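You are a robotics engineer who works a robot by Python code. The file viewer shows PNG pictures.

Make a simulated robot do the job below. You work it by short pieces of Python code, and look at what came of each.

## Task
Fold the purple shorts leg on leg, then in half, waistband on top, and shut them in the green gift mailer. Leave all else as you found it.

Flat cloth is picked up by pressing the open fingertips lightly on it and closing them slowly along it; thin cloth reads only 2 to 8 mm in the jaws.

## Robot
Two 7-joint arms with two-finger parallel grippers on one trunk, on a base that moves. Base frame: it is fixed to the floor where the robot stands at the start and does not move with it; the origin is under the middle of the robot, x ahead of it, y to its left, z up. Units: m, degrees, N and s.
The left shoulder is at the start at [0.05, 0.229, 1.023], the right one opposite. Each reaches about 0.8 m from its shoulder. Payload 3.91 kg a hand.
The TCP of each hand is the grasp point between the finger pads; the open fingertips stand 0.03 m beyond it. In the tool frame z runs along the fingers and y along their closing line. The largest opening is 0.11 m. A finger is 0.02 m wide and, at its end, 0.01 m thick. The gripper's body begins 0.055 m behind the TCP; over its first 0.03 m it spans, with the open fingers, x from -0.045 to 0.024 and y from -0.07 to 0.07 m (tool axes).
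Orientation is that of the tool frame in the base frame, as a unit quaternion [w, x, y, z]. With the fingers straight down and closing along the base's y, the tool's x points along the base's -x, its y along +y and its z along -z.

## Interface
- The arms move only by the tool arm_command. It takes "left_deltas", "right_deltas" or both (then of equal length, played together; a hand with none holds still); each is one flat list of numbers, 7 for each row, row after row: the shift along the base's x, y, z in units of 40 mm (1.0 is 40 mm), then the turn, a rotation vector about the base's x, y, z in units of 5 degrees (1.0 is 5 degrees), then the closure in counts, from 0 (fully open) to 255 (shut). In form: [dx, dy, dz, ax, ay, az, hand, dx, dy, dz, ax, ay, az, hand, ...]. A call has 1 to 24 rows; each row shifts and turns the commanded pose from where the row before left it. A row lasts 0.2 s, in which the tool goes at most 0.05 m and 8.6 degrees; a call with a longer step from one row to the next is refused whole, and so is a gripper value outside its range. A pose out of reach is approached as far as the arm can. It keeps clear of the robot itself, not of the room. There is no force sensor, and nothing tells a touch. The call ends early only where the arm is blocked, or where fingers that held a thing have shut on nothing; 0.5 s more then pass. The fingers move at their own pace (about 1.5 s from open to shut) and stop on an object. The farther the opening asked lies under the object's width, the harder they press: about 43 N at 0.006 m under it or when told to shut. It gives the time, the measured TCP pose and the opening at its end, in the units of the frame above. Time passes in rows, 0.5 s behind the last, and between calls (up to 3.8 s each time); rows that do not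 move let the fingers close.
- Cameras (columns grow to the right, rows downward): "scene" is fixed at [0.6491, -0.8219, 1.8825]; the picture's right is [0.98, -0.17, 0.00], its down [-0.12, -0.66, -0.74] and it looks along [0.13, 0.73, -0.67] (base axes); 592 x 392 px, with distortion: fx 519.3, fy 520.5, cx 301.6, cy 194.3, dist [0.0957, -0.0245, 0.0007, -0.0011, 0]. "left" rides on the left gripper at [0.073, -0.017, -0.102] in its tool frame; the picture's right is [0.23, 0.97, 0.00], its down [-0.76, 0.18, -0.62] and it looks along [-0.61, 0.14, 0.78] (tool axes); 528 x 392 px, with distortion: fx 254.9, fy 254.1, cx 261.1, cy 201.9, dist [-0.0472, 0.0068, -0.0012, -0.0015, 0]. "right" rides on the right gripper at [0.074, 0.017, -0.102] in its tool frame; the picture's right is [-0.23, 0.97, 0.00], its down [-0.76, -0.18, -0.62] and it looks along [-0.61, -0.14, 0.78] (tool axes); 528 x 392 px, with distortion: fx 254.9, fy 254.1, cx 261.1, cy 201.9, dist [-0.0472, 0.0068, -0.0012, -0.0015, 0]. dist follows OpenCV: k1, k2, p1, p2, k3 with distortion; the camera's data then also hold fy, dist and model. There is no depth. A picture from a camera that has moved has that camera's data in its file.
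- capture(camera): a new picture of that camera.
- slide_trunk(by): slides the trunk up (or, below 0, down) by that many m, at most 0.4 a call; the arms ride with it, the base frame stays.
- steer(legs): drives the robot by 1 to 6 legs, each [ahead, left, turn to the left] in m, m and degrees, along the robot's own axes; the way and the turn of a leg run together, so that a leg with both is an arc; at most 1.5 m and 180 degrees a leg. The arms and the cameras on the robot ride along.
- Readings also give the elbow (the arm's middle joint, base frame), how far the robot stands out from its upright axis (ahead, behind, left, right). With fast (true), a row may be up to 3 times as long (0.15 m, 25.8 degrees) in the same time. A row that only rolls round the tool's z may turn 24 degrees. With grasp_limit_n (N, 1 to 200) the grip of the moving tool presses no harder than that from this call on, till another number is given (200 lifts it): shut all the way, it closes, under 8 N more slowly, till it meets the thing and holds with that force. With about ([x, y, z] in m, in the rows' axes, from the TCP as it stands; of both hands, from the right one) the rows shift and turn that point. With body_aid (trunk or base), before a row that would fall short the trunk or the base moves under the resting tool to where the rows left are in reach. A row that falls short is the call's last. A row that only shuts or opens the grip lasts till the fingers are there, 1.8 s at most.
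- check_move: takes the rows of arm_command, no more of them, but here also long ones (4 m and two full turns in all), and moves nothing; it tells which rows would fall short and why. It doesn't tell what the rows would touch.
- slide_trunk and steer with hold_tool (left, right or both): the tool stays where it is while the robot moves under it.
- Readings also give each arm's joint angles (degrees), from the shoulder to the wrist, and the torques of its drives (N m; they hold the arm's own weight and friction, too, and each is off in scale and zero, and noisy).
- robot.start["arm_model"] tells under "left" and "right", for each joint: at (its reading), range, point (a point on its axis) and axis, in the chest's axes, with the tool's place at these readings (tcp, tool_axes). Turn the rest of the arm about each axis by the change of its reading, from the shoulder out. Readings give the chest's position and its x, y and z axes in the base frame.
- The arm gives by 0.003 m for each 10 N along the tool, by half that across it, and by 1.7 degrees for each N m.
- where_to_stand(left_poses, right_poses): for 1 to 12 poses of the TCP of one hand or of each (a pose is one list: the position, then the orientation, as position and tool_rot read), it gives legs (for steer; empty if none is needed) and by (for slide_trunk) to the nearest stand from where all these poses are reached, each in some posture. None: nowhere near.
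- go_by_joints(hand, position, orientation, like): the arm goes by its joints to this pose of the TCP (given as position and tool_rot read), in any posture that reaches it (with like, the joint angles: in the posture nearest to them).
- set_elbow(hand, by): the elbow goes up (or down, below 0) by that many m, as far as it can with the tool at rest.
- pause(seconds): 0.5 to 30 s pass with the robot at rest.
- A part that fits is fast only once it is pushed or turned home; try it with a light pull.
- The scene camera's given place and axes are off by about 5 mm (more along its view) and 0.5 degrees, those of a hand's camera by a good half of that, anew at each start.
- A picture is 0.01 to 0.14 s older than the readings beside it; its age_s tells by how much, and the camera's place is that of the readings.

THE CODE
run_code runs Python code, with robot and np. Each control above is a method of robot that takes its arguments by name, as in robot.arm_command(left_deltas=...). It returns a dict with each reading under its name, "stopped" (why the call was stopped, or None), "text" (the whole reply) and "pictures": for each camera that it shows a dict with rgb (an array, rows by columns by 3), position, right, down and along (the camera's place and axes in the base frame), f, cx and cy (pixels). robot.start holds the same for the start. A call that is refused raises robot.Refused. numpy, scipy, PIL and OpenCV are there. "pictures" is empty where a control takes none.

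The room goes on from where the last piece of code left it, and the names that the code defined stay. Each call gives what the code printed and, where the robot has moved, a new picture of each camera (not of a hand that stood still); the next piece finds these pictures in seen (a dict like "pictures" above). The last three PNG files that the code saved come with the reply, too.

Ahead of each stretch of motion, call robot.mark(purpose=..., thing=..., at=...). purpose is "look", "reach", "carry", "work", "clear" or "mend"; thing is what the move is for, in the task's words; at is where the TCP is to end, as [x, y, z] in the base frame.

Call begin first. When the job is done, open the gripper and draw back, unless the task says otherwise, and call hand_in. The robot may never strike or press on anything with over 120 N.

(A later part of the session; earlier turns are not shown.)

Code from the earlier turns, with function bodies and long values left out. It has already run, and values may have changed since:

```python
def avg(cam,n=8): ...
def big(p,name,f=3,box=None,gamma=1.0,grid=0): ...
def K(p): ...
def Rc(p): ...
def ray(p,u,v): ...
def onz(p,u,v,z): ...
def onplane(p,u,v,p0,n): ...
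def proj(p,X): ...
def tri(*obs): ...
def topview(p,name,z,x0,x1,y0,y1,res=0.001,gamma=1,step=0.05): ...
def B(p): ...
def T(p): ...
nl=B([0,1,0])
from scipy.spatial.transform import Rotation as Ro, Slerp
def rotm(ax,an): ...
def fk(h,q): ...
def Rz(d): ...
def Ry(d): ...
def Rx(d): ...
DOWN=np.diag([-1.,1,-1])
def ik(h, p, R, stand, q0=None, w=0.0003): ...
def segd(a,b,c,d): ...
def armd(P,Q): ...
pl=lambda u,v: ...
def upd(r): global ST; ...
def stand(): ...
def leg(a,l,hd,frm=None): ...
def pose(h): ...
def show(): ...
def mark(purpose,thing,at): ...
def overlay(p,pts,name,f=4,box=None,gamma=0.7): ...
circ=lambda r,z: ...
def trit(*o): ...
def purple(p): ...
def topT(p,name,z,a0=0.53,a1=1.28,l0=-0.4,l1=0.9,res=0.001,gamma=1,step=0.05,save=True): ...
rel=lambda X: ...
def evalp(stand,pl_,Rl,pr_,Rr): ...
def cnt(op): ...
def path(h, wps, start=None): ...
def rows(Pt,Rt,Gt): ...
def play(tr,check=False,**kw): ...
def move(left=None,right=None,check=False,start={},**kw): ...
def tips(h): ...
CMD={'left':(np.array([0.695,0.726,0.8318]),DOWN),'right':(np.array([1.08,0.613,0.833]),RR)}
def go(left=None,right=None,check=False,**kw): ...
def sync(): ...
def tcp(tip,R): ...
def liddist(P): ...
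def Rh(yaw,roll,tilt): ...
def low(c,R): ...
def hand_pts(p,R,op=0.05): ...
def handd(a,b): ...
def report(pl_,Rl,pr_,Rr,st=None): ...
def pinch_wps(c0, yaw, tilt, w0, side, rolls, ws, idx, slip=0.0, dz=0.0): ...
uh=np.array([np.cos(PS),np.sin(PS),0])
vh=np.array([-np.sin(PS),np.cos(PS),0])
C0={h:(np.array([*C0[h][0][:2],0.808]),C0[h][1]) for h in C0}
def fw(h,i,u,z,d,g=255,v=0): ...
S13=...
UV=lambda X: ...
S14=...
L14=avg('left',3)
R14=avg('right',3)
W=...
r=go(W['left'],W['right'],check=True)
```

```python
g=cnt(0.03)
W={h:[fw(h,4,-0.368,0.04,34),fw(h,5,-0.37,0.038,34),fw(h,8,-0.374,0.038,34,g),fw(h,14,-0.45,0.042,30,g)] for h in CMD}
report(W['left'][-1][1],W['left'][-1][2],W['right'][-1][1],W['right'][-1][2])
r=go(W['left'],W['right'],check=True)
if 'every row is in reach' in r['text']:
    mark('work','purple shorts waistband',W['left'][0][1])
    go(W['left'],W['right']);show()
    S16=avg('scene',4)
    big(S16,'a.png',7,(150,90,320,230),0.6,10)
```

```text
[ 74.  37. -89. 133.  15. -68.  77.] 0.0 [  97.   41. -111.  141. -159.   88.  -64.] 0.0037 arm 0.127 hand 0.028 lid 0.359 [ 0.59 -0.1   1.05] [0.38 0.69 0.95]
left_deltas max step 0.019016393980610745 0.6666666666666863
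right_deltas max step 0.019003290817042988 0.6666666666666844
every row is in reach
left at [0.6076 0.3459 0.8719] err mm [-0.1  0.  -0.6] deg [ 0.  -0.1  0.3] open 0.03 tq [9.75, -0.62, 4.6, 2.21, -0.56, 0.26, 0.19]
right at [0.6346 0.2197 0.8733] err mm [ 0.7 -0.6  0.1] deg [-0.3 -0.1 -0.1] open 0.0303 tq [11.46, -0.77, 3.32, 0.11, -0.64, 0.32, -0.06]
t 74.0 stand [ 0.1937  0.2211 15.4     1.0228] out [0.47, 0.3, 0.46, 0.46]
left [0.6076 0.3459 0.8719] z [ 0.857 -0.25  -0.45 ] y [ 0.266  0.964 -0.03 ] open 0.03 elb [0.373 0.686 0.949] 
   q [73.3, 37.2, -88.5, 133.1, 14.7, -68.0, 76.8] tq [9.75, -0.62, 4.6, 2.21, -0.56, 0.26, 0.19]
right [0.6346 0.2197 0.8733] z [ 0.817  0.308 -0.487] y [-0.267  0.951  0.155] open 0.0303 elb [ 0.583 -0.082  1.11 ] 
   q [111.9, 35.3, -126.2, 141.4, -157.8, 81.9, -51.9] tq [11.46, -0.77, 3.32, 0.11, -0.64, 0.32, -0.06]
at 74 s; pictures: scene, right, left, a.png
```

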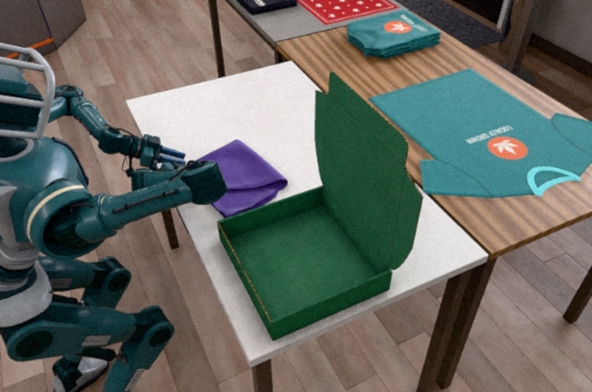

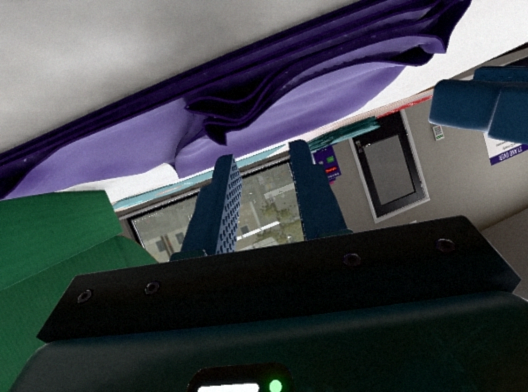

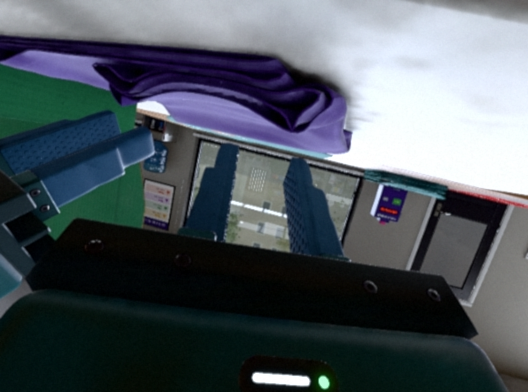

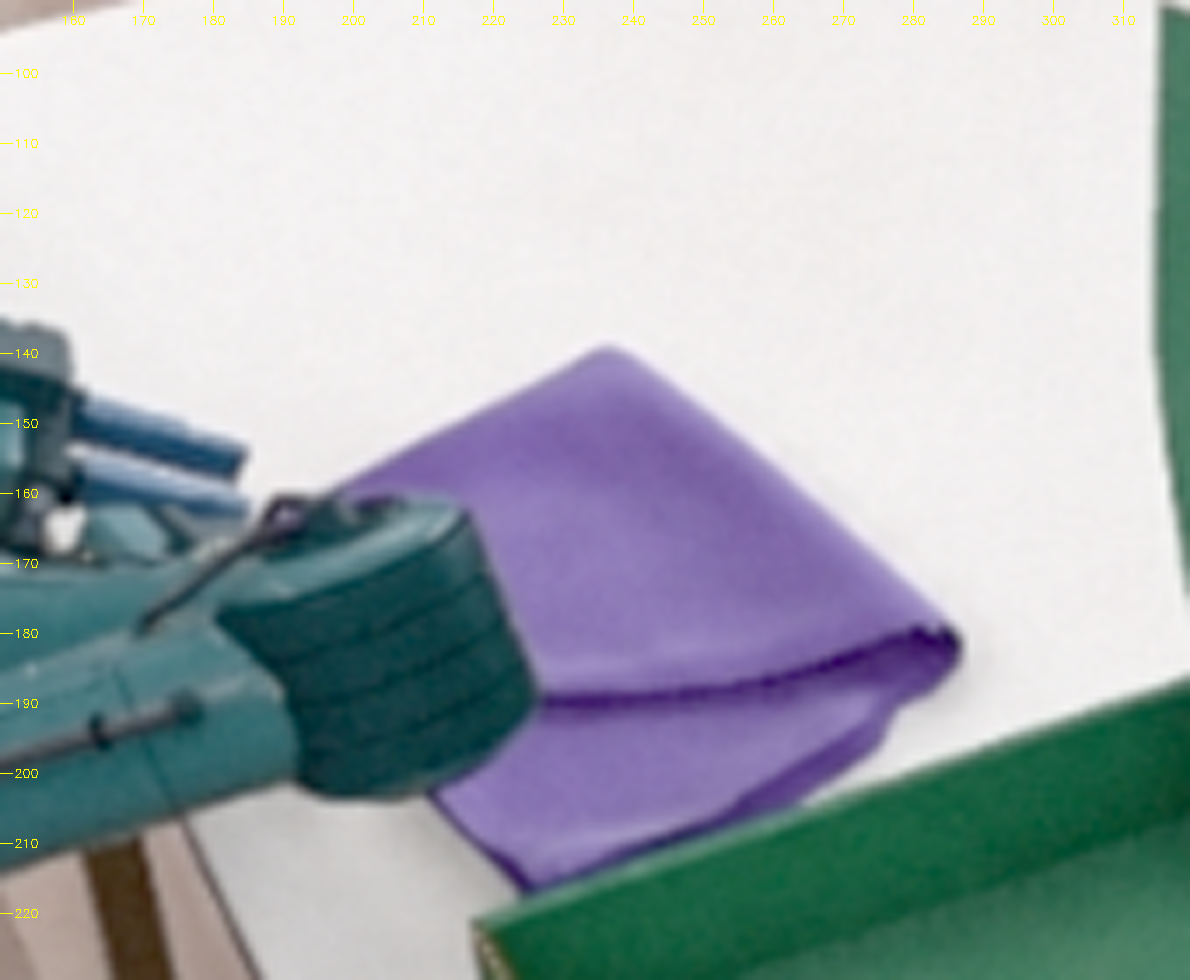

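```python
topT(S16,'a.png',0.82,0.55,1.0,0.0,0.5,0.0005,0.6)
def Rf(h,yaw,tilt):
    # closing along the heading; tilt>0: fingers point ahead
    return Rz(yaw)@Ry(-tilt)@Rz(-90 if h=='left' else 90)@DOWN
def rep2(st,pl_,pr_,yaw,tilt,q0=None):
    out=[]
    for h,p in(('left',pl_),('right',pr_)):
        R=Rf(h,yaw,tilt);best=None
        for qq in ([110,30,-95,80,100,-85,-40],[110,30,-95,80,100,-85,140]) if h=='left' else ([105,30,-95,80,-90,85,-30],[105,30,-95,80,-90,85,-170]):
            q,e,P=ik(h,tcp(p,R),R,st,qq)
            if best is None or e<best[1]-1e-3: best=(q,e,P)
        print(h[0],best[0].round(),round(best[1],4),end=' | ')
    print()
for cz in(1.023,1.15):
    rep2((0.30,0.2,8,cz),(0.83,0.36,0.805),(0.862,0.185,0.805),10,-8)
    rep2((0.30,-0.16,0,cz),(0.68,-0.07,1.11),(0.68,-0.25,1.11),0,-15)
    rep2((0.30,-0.16,0,cz),(0.885,-0.07,0.82),(0.885,-0.25,0.82),0,15)
```

```text
l [  95.   14. -100.   61.  104.  -90.  -43.] 0.0 | r [  98.   13. -107.   58.  -70.   88.  130.] 0.0001 | 
l [ 137.   20. -105.   75.  145. -112.  -32.] 0.0001 | r [ 151.   13. -129.   75.  -20.  105.  134.] 0.0001 | 
l [  99.   21. -103.   78.   88.  -74.  -32.] 0.0 | r [  90.   22.  -89.   78. -102.   83.  147.] 0.0001 | 
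l [  83.   11. -104.   54.   99.  -79.  -46.] 0.0 | r [  82.   11. -103.   51.  -81.   80.  128.] 0.0001 | 
l [ 117.   28.  -93.   94.  128. -103.  -21.] 0.0 | r [ 146.   15. -135.   94.  -24.   84.  135.] 0.0001 | 
l [  87.   19. -108.   74.   79.  -63.  -30.] 0.0 | r [  71.   20.  -81.   74. -120.   78.  144.] 0.0001 |
at 74 s; pictures: a.png
```

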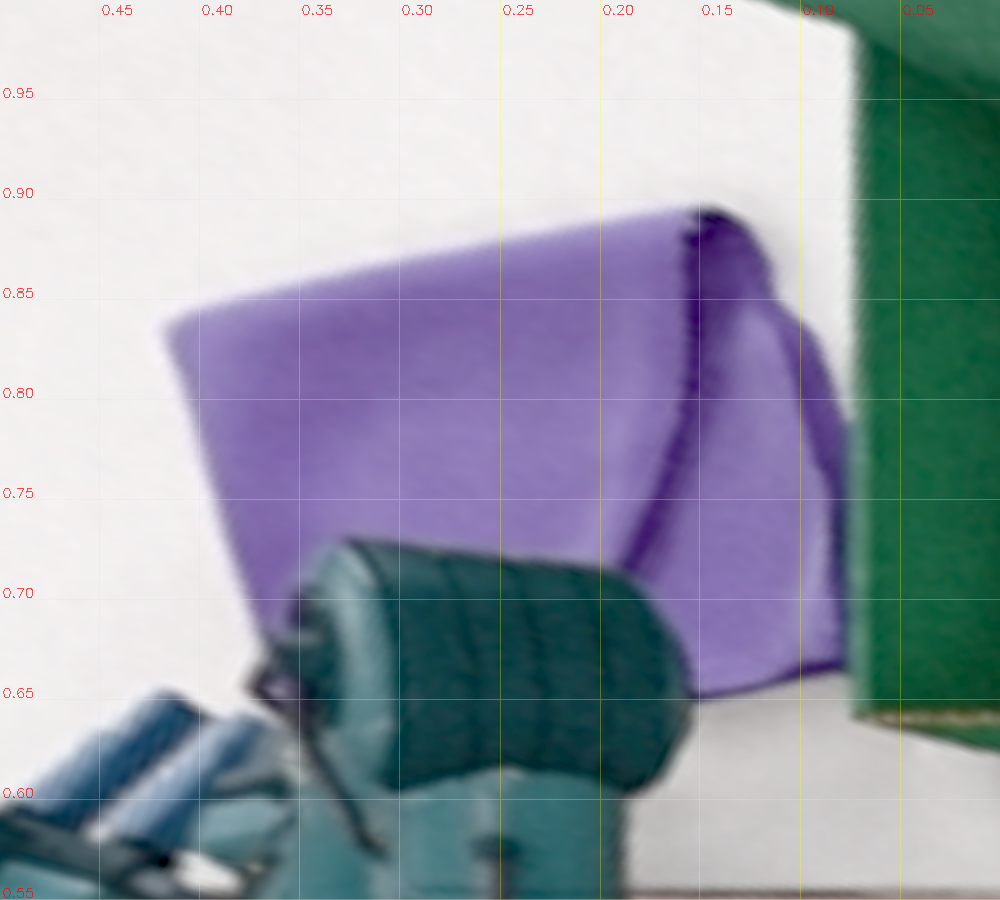

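```python
def Rf(yaw,tilt,splay=0): return Rz(yaw)@Rx(splay)@Ry(-tilt)@Rz(-90)@DOWN
def ride(p,R,s_from,s_to):
    Q=Rz(s_to[2]-s_from[2]);return Q@(np.array(p)-[s_from[0],s_from[1],0])+[s_to[0],s_to[1],0],Q@R
SP=(0.30,0.175,10)
s=stand();g=cnt(0.055)
pL,RL_=ride((0.825,0.365,0.93),Rf(11,0),SP,s);pR,RR_=ride((0.86,0.172,0.93),Rf(11,0),SP,s)
print(pL,pR)
def mid(R0,R1,f): return Slerp([0,1],Ro.from_matrix([R0,R1]))(f).as_matrix()
Lw=[(5,(0.63,0.385,0.92),mid(CMD['left'][1],RL_,0.28),g),(16,pL,RL_,g)]
Rw=[(5,(0.66,0.20,0.92),mid(CMD['right'][1],RR_,0.28),g),(16,pR,RR_,g)]
def hand_pts(p,R,h='left'):
    pts=[[x,y,z] for x in(-0.045,0,0.024) for y in np.linspace(-0.07,0.07,5) for z in(-0.055,-0.07,-0.085)]
    pts+=[[x,y,z] for x in(-0.062,0.04) for y in(-0.03,0,0.03) for z in(-0.095,-0.115,-0.135)]
    yc=-0.017 if h=='left' else 0.017
    pts+=[[0.073+x,yc+y,-0.102+z] for x in(-.02,0,.02) for y in(-0.02,0,0.02) for z in(-.02,0,.02)]
    return np.array(pts)@R.T+p
def handd(a,b):
    A=hand_pts(*a,'left');Bb=hand_pts(*b,'right');return np.linalg.norm(A[:,None]-Bb[None],axis=2).min()
a=path('left',Lw,CMD['left']);b=path('right',Rw,CMD['right'])
print([round(handd((a[0][i],a[1][i]),(b[0][i],b[1][i])),3) for i in range(17)])
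r=go(Lw,Rw,check=True)
```

```text
[0.6985 0.4597 0.93  ] [0.7515 0.2708 0.93  ]
[np.float64(0.028), np.float64(0.037), np.float64(0.045), np.float64(0.051), np.float64(0.055), np.float64(0.06), np.float64(0.066), np.float64(0.073), np.float64(0.062), np.float64(0.054), np.float64(0.05), np.float64(0.054), np.float64(0.054), np.float64(0.049), np.float64(0.051), np.float64(0.048), np.float64(0.042)]
left_deltas max step 0.015388697078728824 5.515390727199099
right_deltas max step 0.01650793917642494 6.56216224614079
every row is in reach
at 74 s; pictures: scene
```

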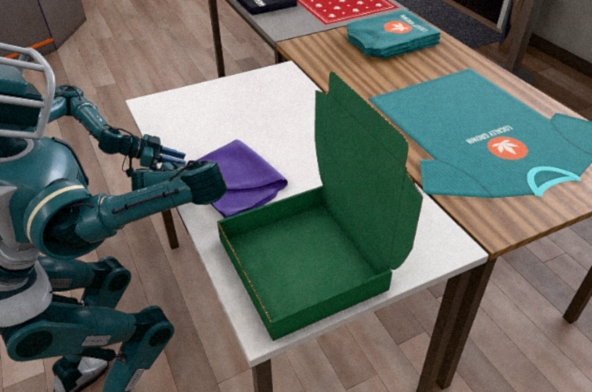

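```python
mark('reach','folded purple shorts',(0.825,0.365,0.835))
go(Lw,Rw)
L17a=avg('left',2);R17a=avg('right',2)
upd(robot.steer(legs=[leg(*SP)]));sync();show()
L17=avg('left',3);R17=avg('right',3);S17=avg('scene',4)
topT(L17,'a.png',0.815,0.55,1.0,0.0,0.5,0.0005,0.55);topT(R17,'b.png',0.815,0.55,1.0,0.0,0.5,0.0005,0.55);topT(S17,'c.png',0.815,0.55,1.0,0.0,0.5,0.0005,0.6)
```

```text
left at [0.6989 0.4596 0.9298] err mm [ 0.3 -0.1 -0.2] deg [-0.2  0.2 -0. ] open 0.0549 tq [14.27, -0.79, 4.53, -0.75, 0.05, 0.02, 0.2]
right at [0.7522 0.2709 0.9301] err mm [0.7 0.1 0.1] deg [-0.  -0.   0.1] open 0.0552 tq [16.03, -0.4, 4.75, -1.42, 0.24, 0.16, -0.06]
t 79.4 stand [0.3015 0.1734 9.7    1.0233] out [0.61, 0.3, 0.38, 0.38]
left [0.8262 0.3638 0.9296] z [-0.003 -0.003 -1.   ] y [ 0.982  0.191 -0.003] open 0.0549 elb [0.584 0.539 1.087] 
   q [102.4, 18.8, -92.7, 67.8, 100.6, -95.7, -39.6] tq [14.85, 0.02, 4.53, -0.49, 0.14, -0.04, 0.16]
right [0.8612 0.171  0.9298] z [ 0.  0. -1.] y [0.981 0.192 0.   ] open 0.0552 elb [ 0.685 -0.072  1.105] 
   q [106.4, 18.5, -99.9, 67.6, -73.9, 91.8, -43.3] tq [16.58, -0.32, 4.49, -1.25, 0.1, 0.05, -0.03]
at 79 s; pictures: scene, right, left, a.png, b.png, c.png
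```

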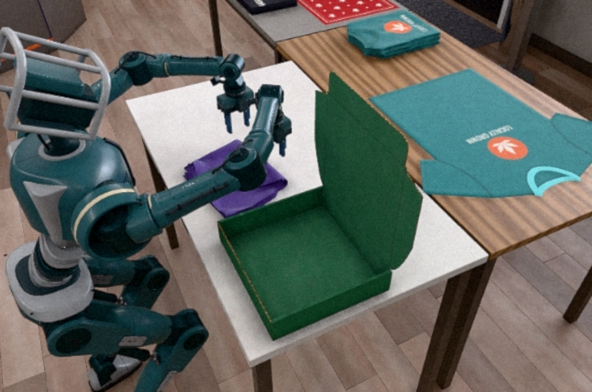

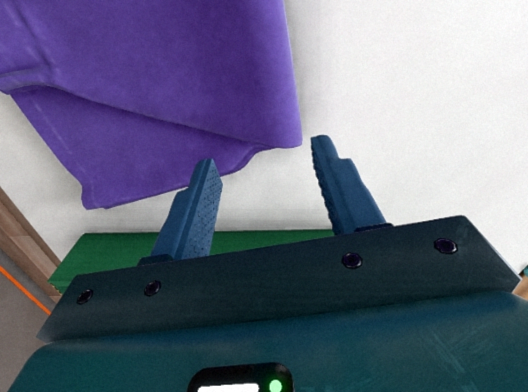

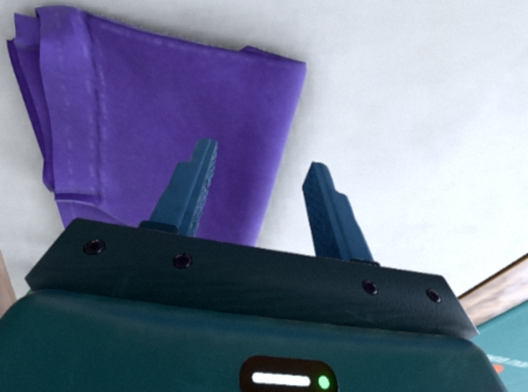

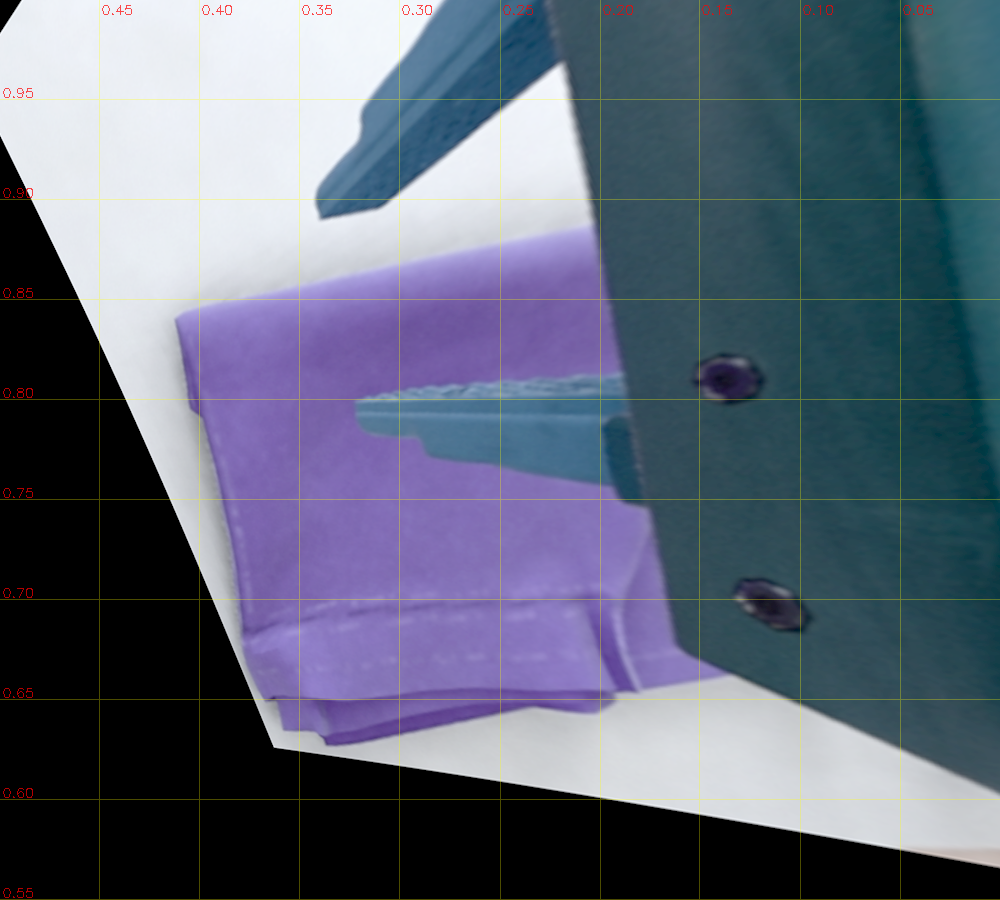

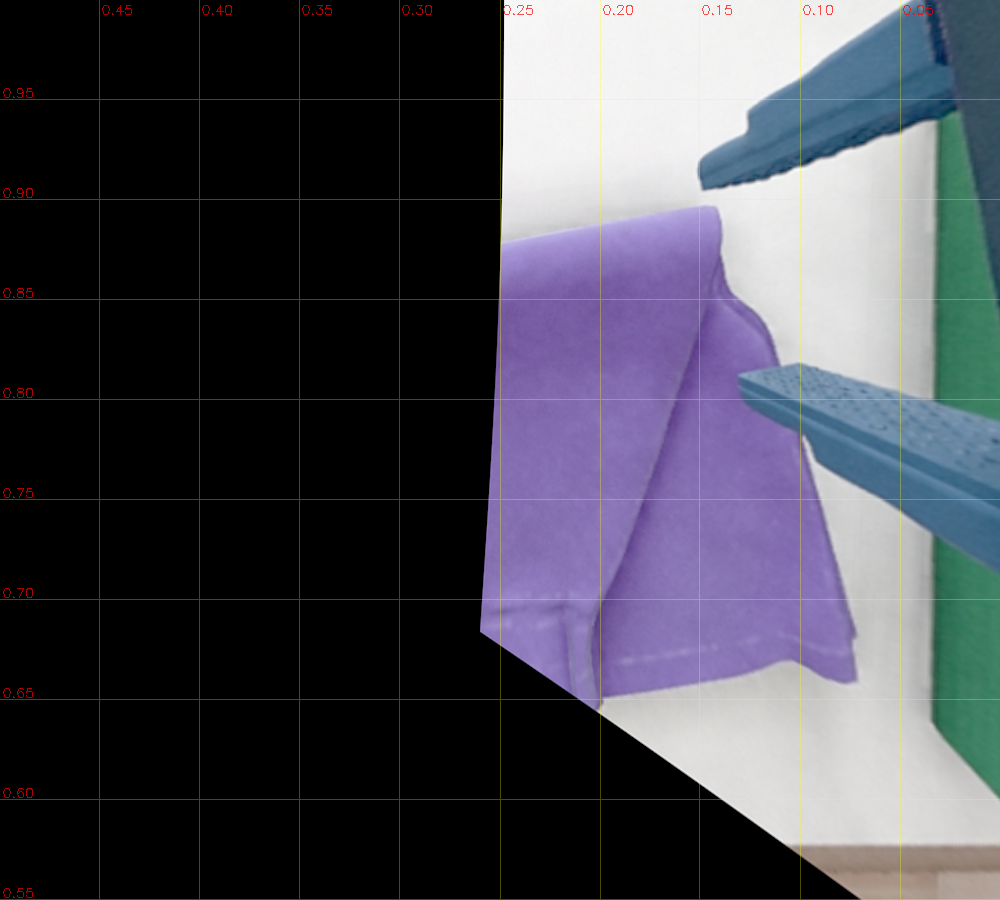

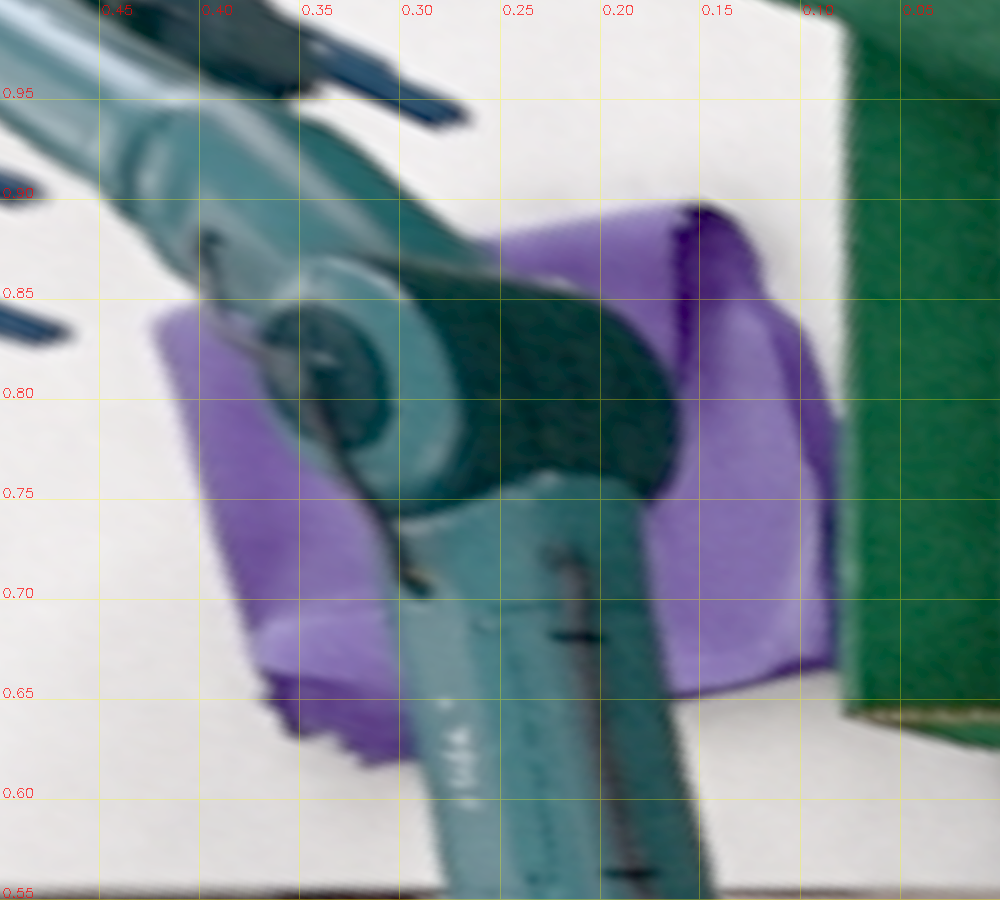

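```python
YW=11.7;Qp=Rz(YW)
def PK(u,v,z): return Qp@np.array([u,v,z])
print(Qp.T@[0.842,0.41,0],Qp.T@[0.896,0.145,0],Qp.T@[0.67,0.068,0],Qp.T@[0.65,0.368,0])
VL,VR=0.195,0.0
R0=Rf(YW,-9)
cL=PK(0.885,VL,0.8062);cR=PK(0.885,VR,0.808)
Lw=[(4,tcp(cL+[0,0,0.04],R0),R0,g),(9,tcp(cL,R0),R0,g)]
Rw=[(4,tcp(cR+[0,0,0.04],R0),R0,g),(9,tcp(cR,R0),R0,g)]
print(handd((Lw[-1][1],R0),(Rw[-1][1],R0)))
r=go(Lw,Rw,check=True)
if 'every row is in reach' in r['text']: go(Lw,Rw)
```

```text
[0.9076 0.2307 0.    ] [ 0.9068 -0.0397  0.    ] [ 0.6699 -0.0693  0.    ] [0.7111 0.2285 0.    ]
0.04108307727526541
left_deltas max step 0.015781963276983703 2.2079627787053635
right_deltas max step 0.01566758078000701 2.255086527559262
every row is in reach
left at [0.8317 0.3711 0.8375] err mm [ 0.  -0.2  1.7] deg [ 0.  -0.2 -0.3] open 0.0549 tq [13.4, -0.88, 3.47, -0.03, 0.39, -0.13, 0.18]
right at [0.8717 0.1801 0.8403] err mm [ 0.5 -0.3  2.7] deg [ 0.  -0.  -0.2] open 0.0552 tq [15.24, -0.14, 2.63, 0.02, 0.3, 0.1, 0.0]
at 81 s; pictures: scene, right, left
```

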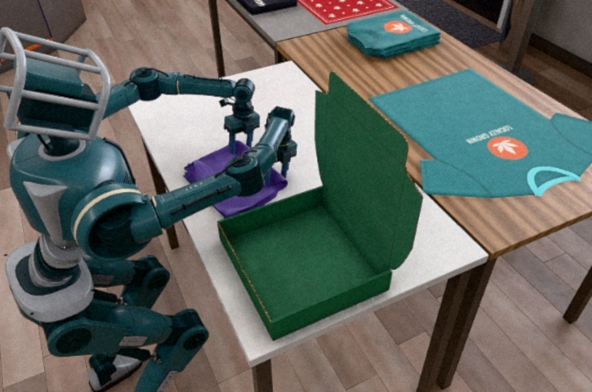

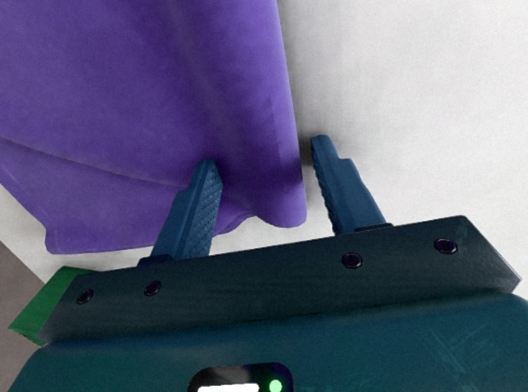

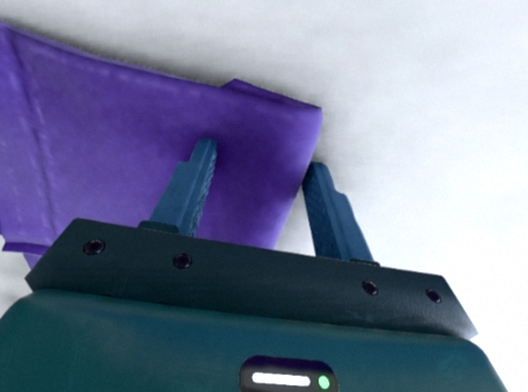

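```python
def pinch2(c0,w0,tilts,ws,idx):
    inner=np.array(c0)-Rf(YW,tilts[0])[:,1]*w0/2;out=[]
    for i,w,t in zip(idx,ws,tilts[1:]):
        R=Rf(YW,t);c=inner+R[:,1]*max(w,0.012)/2
        out.append((i,tcp(c,R),R,cnt(w) if w>0 else 255))
    return out
a=([-9,-11,-14,-15,-15,-15],[0.043,0.031,0.018,0,0],[2,4,6,8,10])
Lw=pinch2(cL,0.055,*a);Rw=pinch2(cR+[0,0,0.0005],0.055,*a)
go(Lw,Rw)
L18=avg('left',3);R18=avg('right',3)
big(L18,'a.png',3,(60,0,460,290),0.55,20);big(R18,'b.png',3,(60,0,460,290),0.55,20)
```

```text
left at [0.8141 0.3661 0.8409] err mm [ 0.3 -1.6  3. ] deg [-0.2 -0.2  0.2] open 0.0129 tq [13.06, 0.0, 2.34, -0.07, 0.0, -0.61, 0.13]
right at [0.8533 0.1774 0.843 ] err mm [0.  0.7 2.8] deg [-0.1  0.  -0.3] open 0.0087 tq [14.61, 0.14, 2.21, -1.19, -0.2, 0.35, -0.04]
at 84 s; pictures: scene, right, left, a.png, b.png
```

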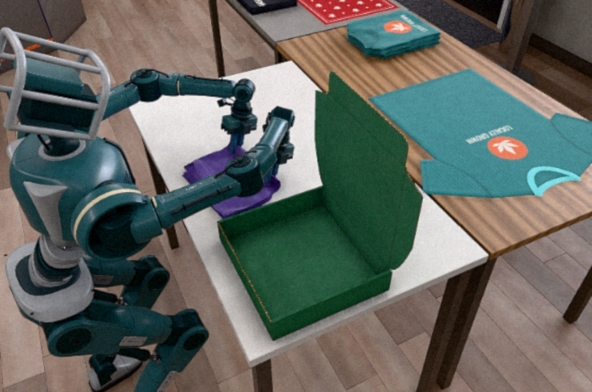

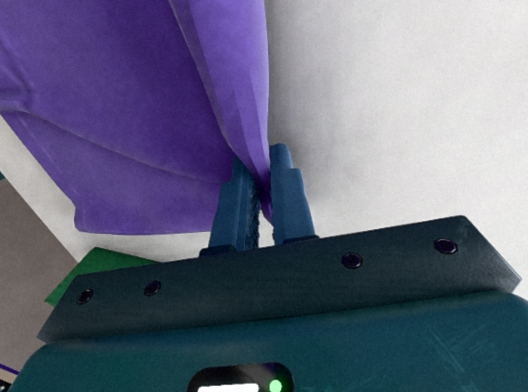

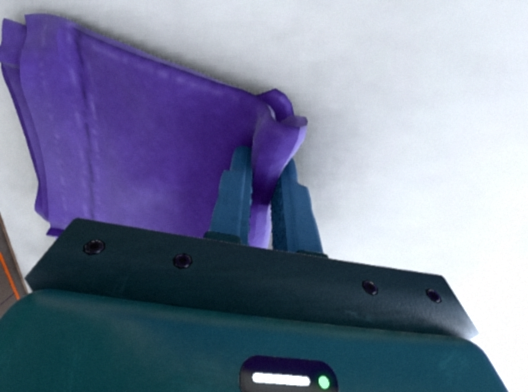

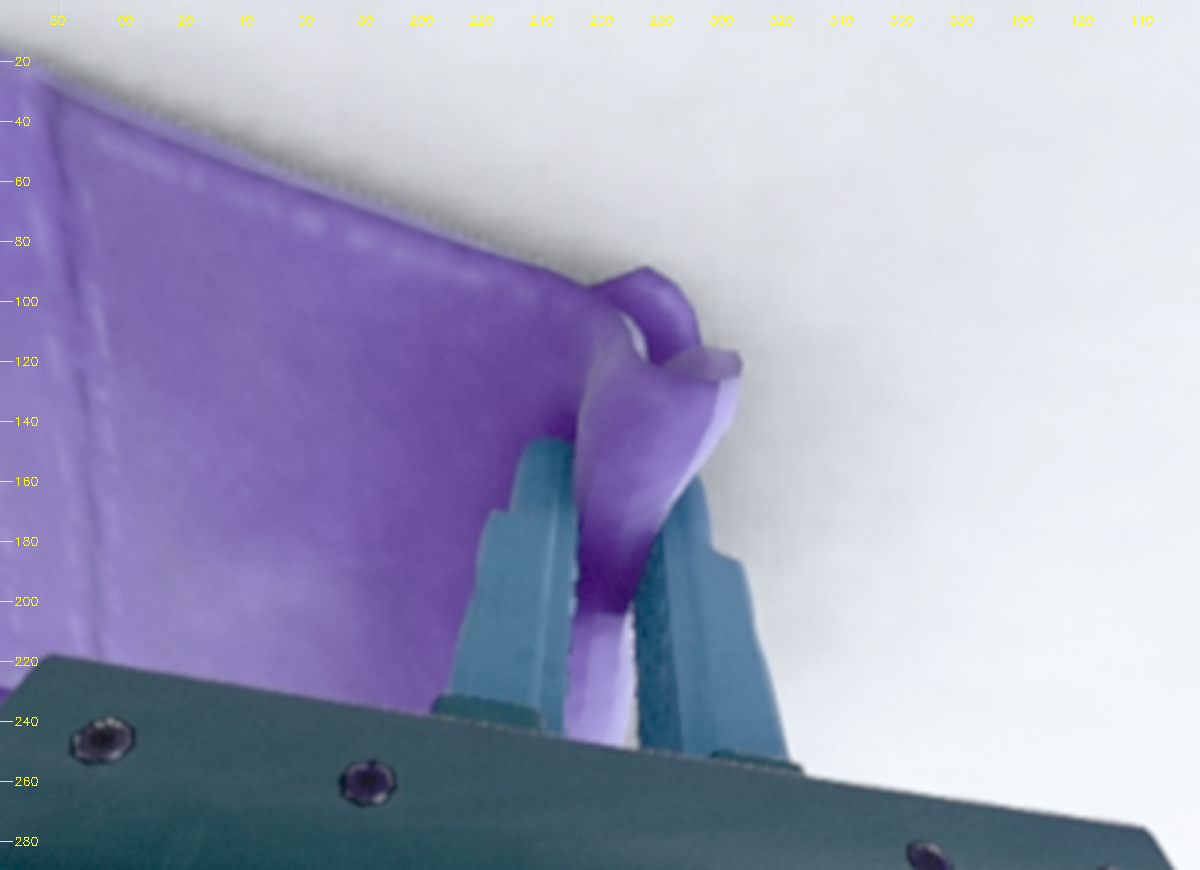

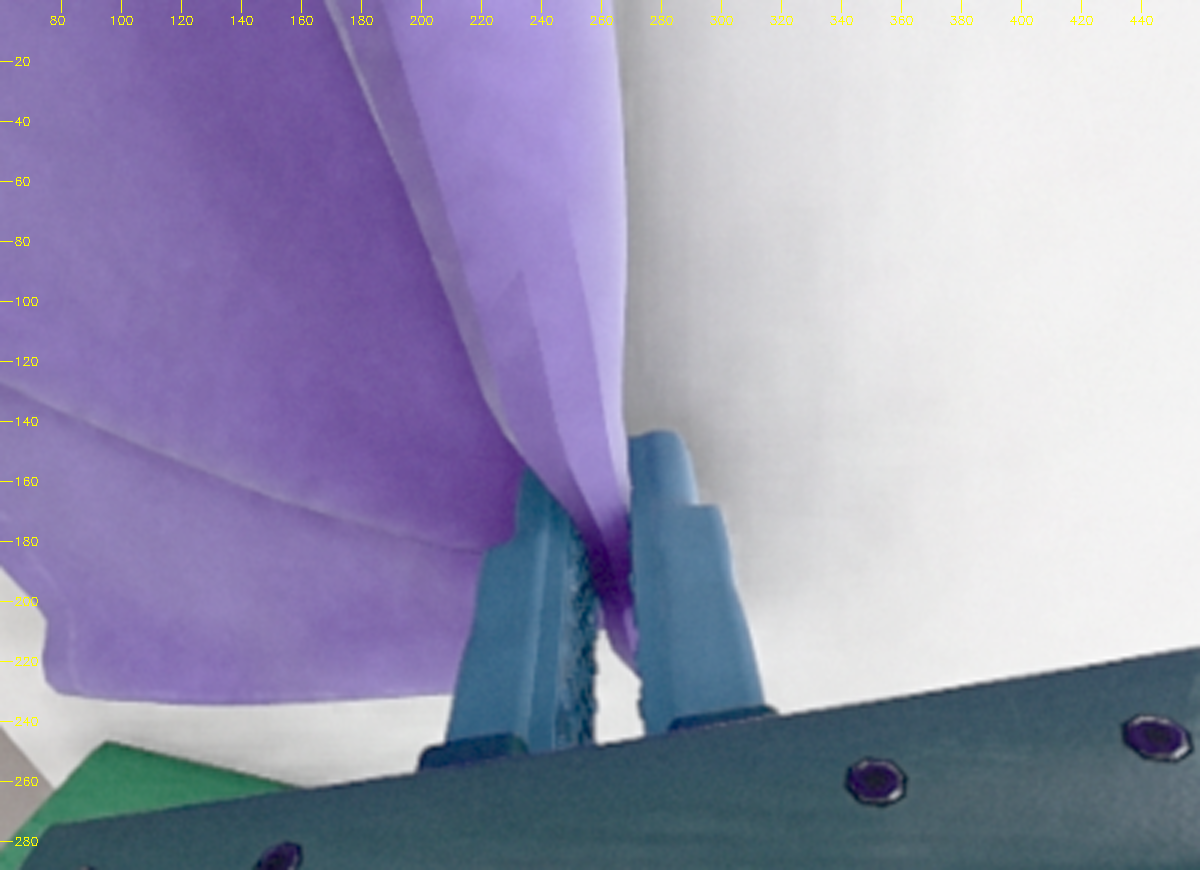

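```python
R1_=Rf(YW,-15)
def pw(v,i,u,z,t=-15,g=255): R=Rf(YW,t);return (i,tcp(PK(u,v,z),R),R,g)
W={h:[pw(v,2,0.863,0.835),pw(v,5,0.83,0.90),pw(v,8,0.762,0.95)] for h,v in(('left',VL),('right',VR))}
r=go(W['left'],W['right'],check=True)
if 'every row is in reach' in r['text']:
    mark('carry','folded purple shorts',(0.88,-0.045,0.85))
    go(W['left'],W['right'])
    upd(robot.slide_trunk(by=0.15));sync();show()
    S19=avg('scene',4);big(S19,'a.png',6,(140,40,340,230),0.6,10)
```

```text
left_deltas max step 0.03092630939037836 0.0
right_deltas max step 0.03092630939037835 0.0
every row is in reach
left at [0.7148 0.3462 0.9792] err mm [ 0.6 -0.9  0.2] deg [-0.1 -0.1 -0.1] open 0.0105 tq [12.81, -0.65, 4.58, -1.39, 0.39, -0.57, 0.14]
right at [0.754  0.1559 0.9795] err mm [ 0.2 -0.2  0.5] deg [-0.3 -0.2 -0.2] open 0.0084 tq [14.53, -0.17, 4.52, -1.85, 0.35, 0.67, -0.08]
t 88.8 stand [0.302  0.1733 9.7    1.1729] out [0.55, 0.3, 0.41, 0.4]
left [0.7152 0.3464 1.1278] z [-0.251 -0.055 -0.966] y [ 0.946  0.196 -0.257] open 0.0105 elb [0.557 0.572 1.264] 
   q [108.5, 26.1, -91.4, 85.0, 119.7, -104.7, -25.5] tq [14.13, -0.57, 4.77, -1.59, 0.42, -0.57, 0.14]
right [0.7544 0.1562 1.1278] z [-0.251 -0.054 -0.966] y [ 0.947  0.192 -0.257] open 0.0084 elb [ 0.674 -0.103  1.274] 
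   q [110.6, 24.1, -94.9, 82.5, -59.1, 104.1, -30.8] tq [15.46, -0.6, 4.84, -2.04, 0.32, 0.63, -0.06]
at 89 s; pictures: scene, right, left, a.png
```

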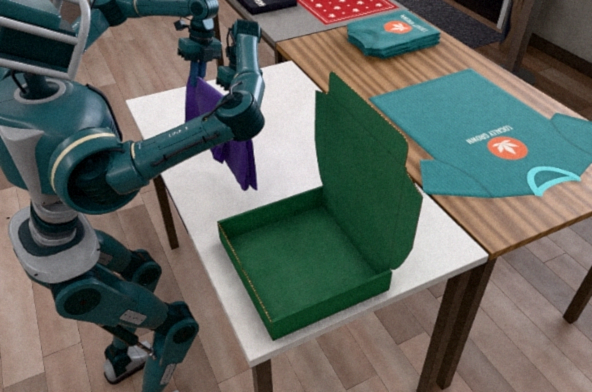

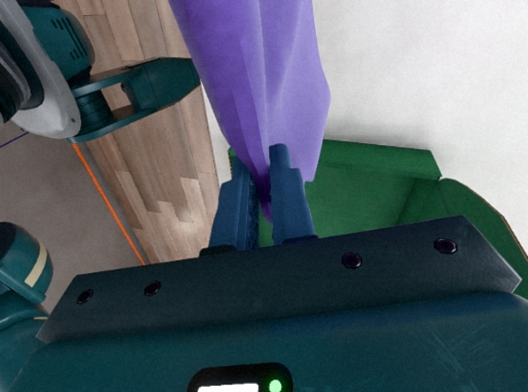

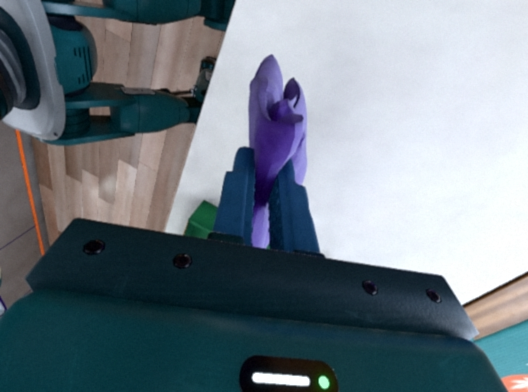

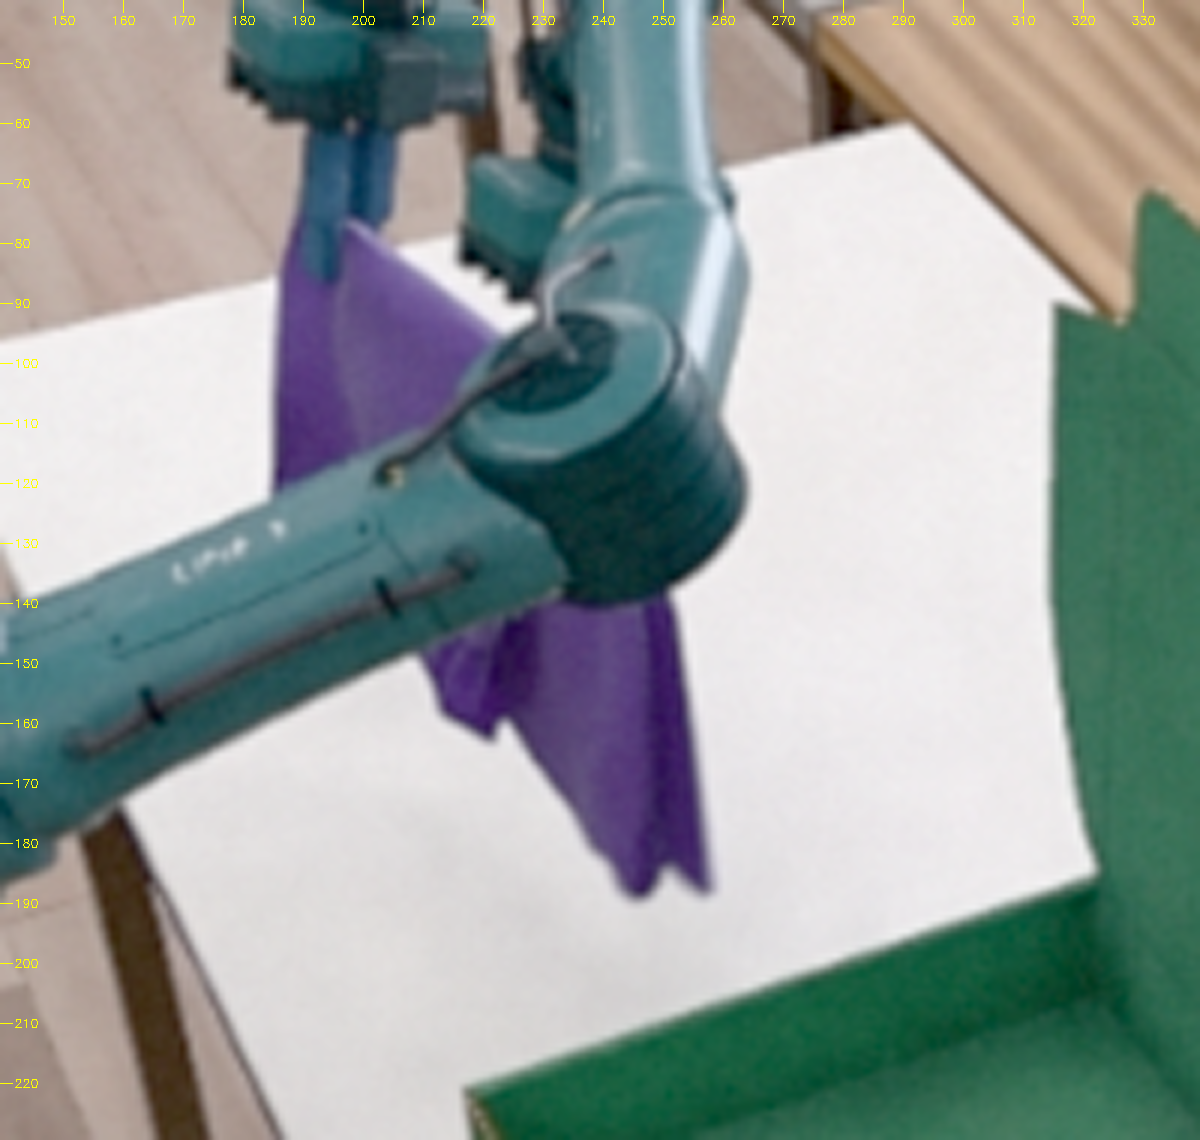

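```python
for l in(0.08,0.09,0.10): print(T(onplane(S19,246,189,B([0,l,0]),nl)),T(onplane(S19,258,188.5,B([0,l,0]),nl)))
print(trit((S19,258,188.5),(seen['right'],313,181)))
s=stand();SB=(0.27,-0.135,-2.0)
for h in CMD: print(ride(*CMD[h],s,SB)[0])
```

```text
[0.7393 0.08   0.898 ] [0.7755 0.08   0.8853]
[0.7427 0.09   0.8886] [0.7792 0.09   0.8758]
[0.7461 0.1    0.8793] [0.783  0.1    0.8664]
(array([0.7651, 0.0279, 0.9339]), [0.0086, 0.0086])
[ 0.7097 -0.0493  1.1278]
[ 0.7095 -0.2434  1.1278]
at 89 s; pictures: none, as the robot has not moved
```

```python
W={h:[(2,CMD[h][0]+[0,0,0.025],CMD[h][1],255)] for h in CMD}
go(W['left'],W['right'])
upd(robot.steer(legs=[leg(*SB)]));sync();show()
S20=avg('scene',4);L20=avg('left',3);R20=avg('right',3)
big(S20,'a.png',5,(190,90,430,350),0.6,10);big(L20,'b.png',2.5,(0,0,528,290),0.6,20);big(R20,'c.png',2.5,(0,0,528,290),0.6,20)
```

```text
left at [0.7145 0.3461 1.1528] err mm [-0.7 -0.2  0. ] deg [-0. -0.  0.] open 0.0105 tq [14.09, -0.72, 5.03, -1.98, 0.38, -0.63, 0.15]
right at [0.7539 0.1561 1.1534] err mm [-0.5 -0.2  0.6] deg [-0.   0.  -0.2] open 0.0084 tq [15.37, -0.23, 4.5, -1.92, 0.32, 0.5, -0.07]
t 95.5 stand [ 0.2673 -0.1301 -2.      1.1727] out [0.55, 0.3, 0.41, 0.4]
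left [ 0.7091 -0.0484  1.1538] z [-0.257 -0.003 -0.966] y [ 0.966  0.004 -0.257] open 0.0105 elb [0.594 0.199 1.286] 
   q [113.3, 25.2, -94.0, 82.6, 123.7, -105.5, -26.9] tq [13.01, -0.32, 4.42, -1.49, 0.21, -0.64, 0.15]
right [ 0.7091 -0.2429  1.1538] z [-0.257 -0.003 -0.966] y [ 0.966 -0.002 -0.257] open 0.0084 elb [ 0.574 -0.476  1.292] 
   q [114.3, 23.2, -96.0, 80.2, -56.0, 105.8, -31.9] tq [15.26, 0.63, 4.36, -2.06, 0.19, 0.6, -0.02]
at 96 s; pictures: scene, right, left, a.png, b.png, c.png
```

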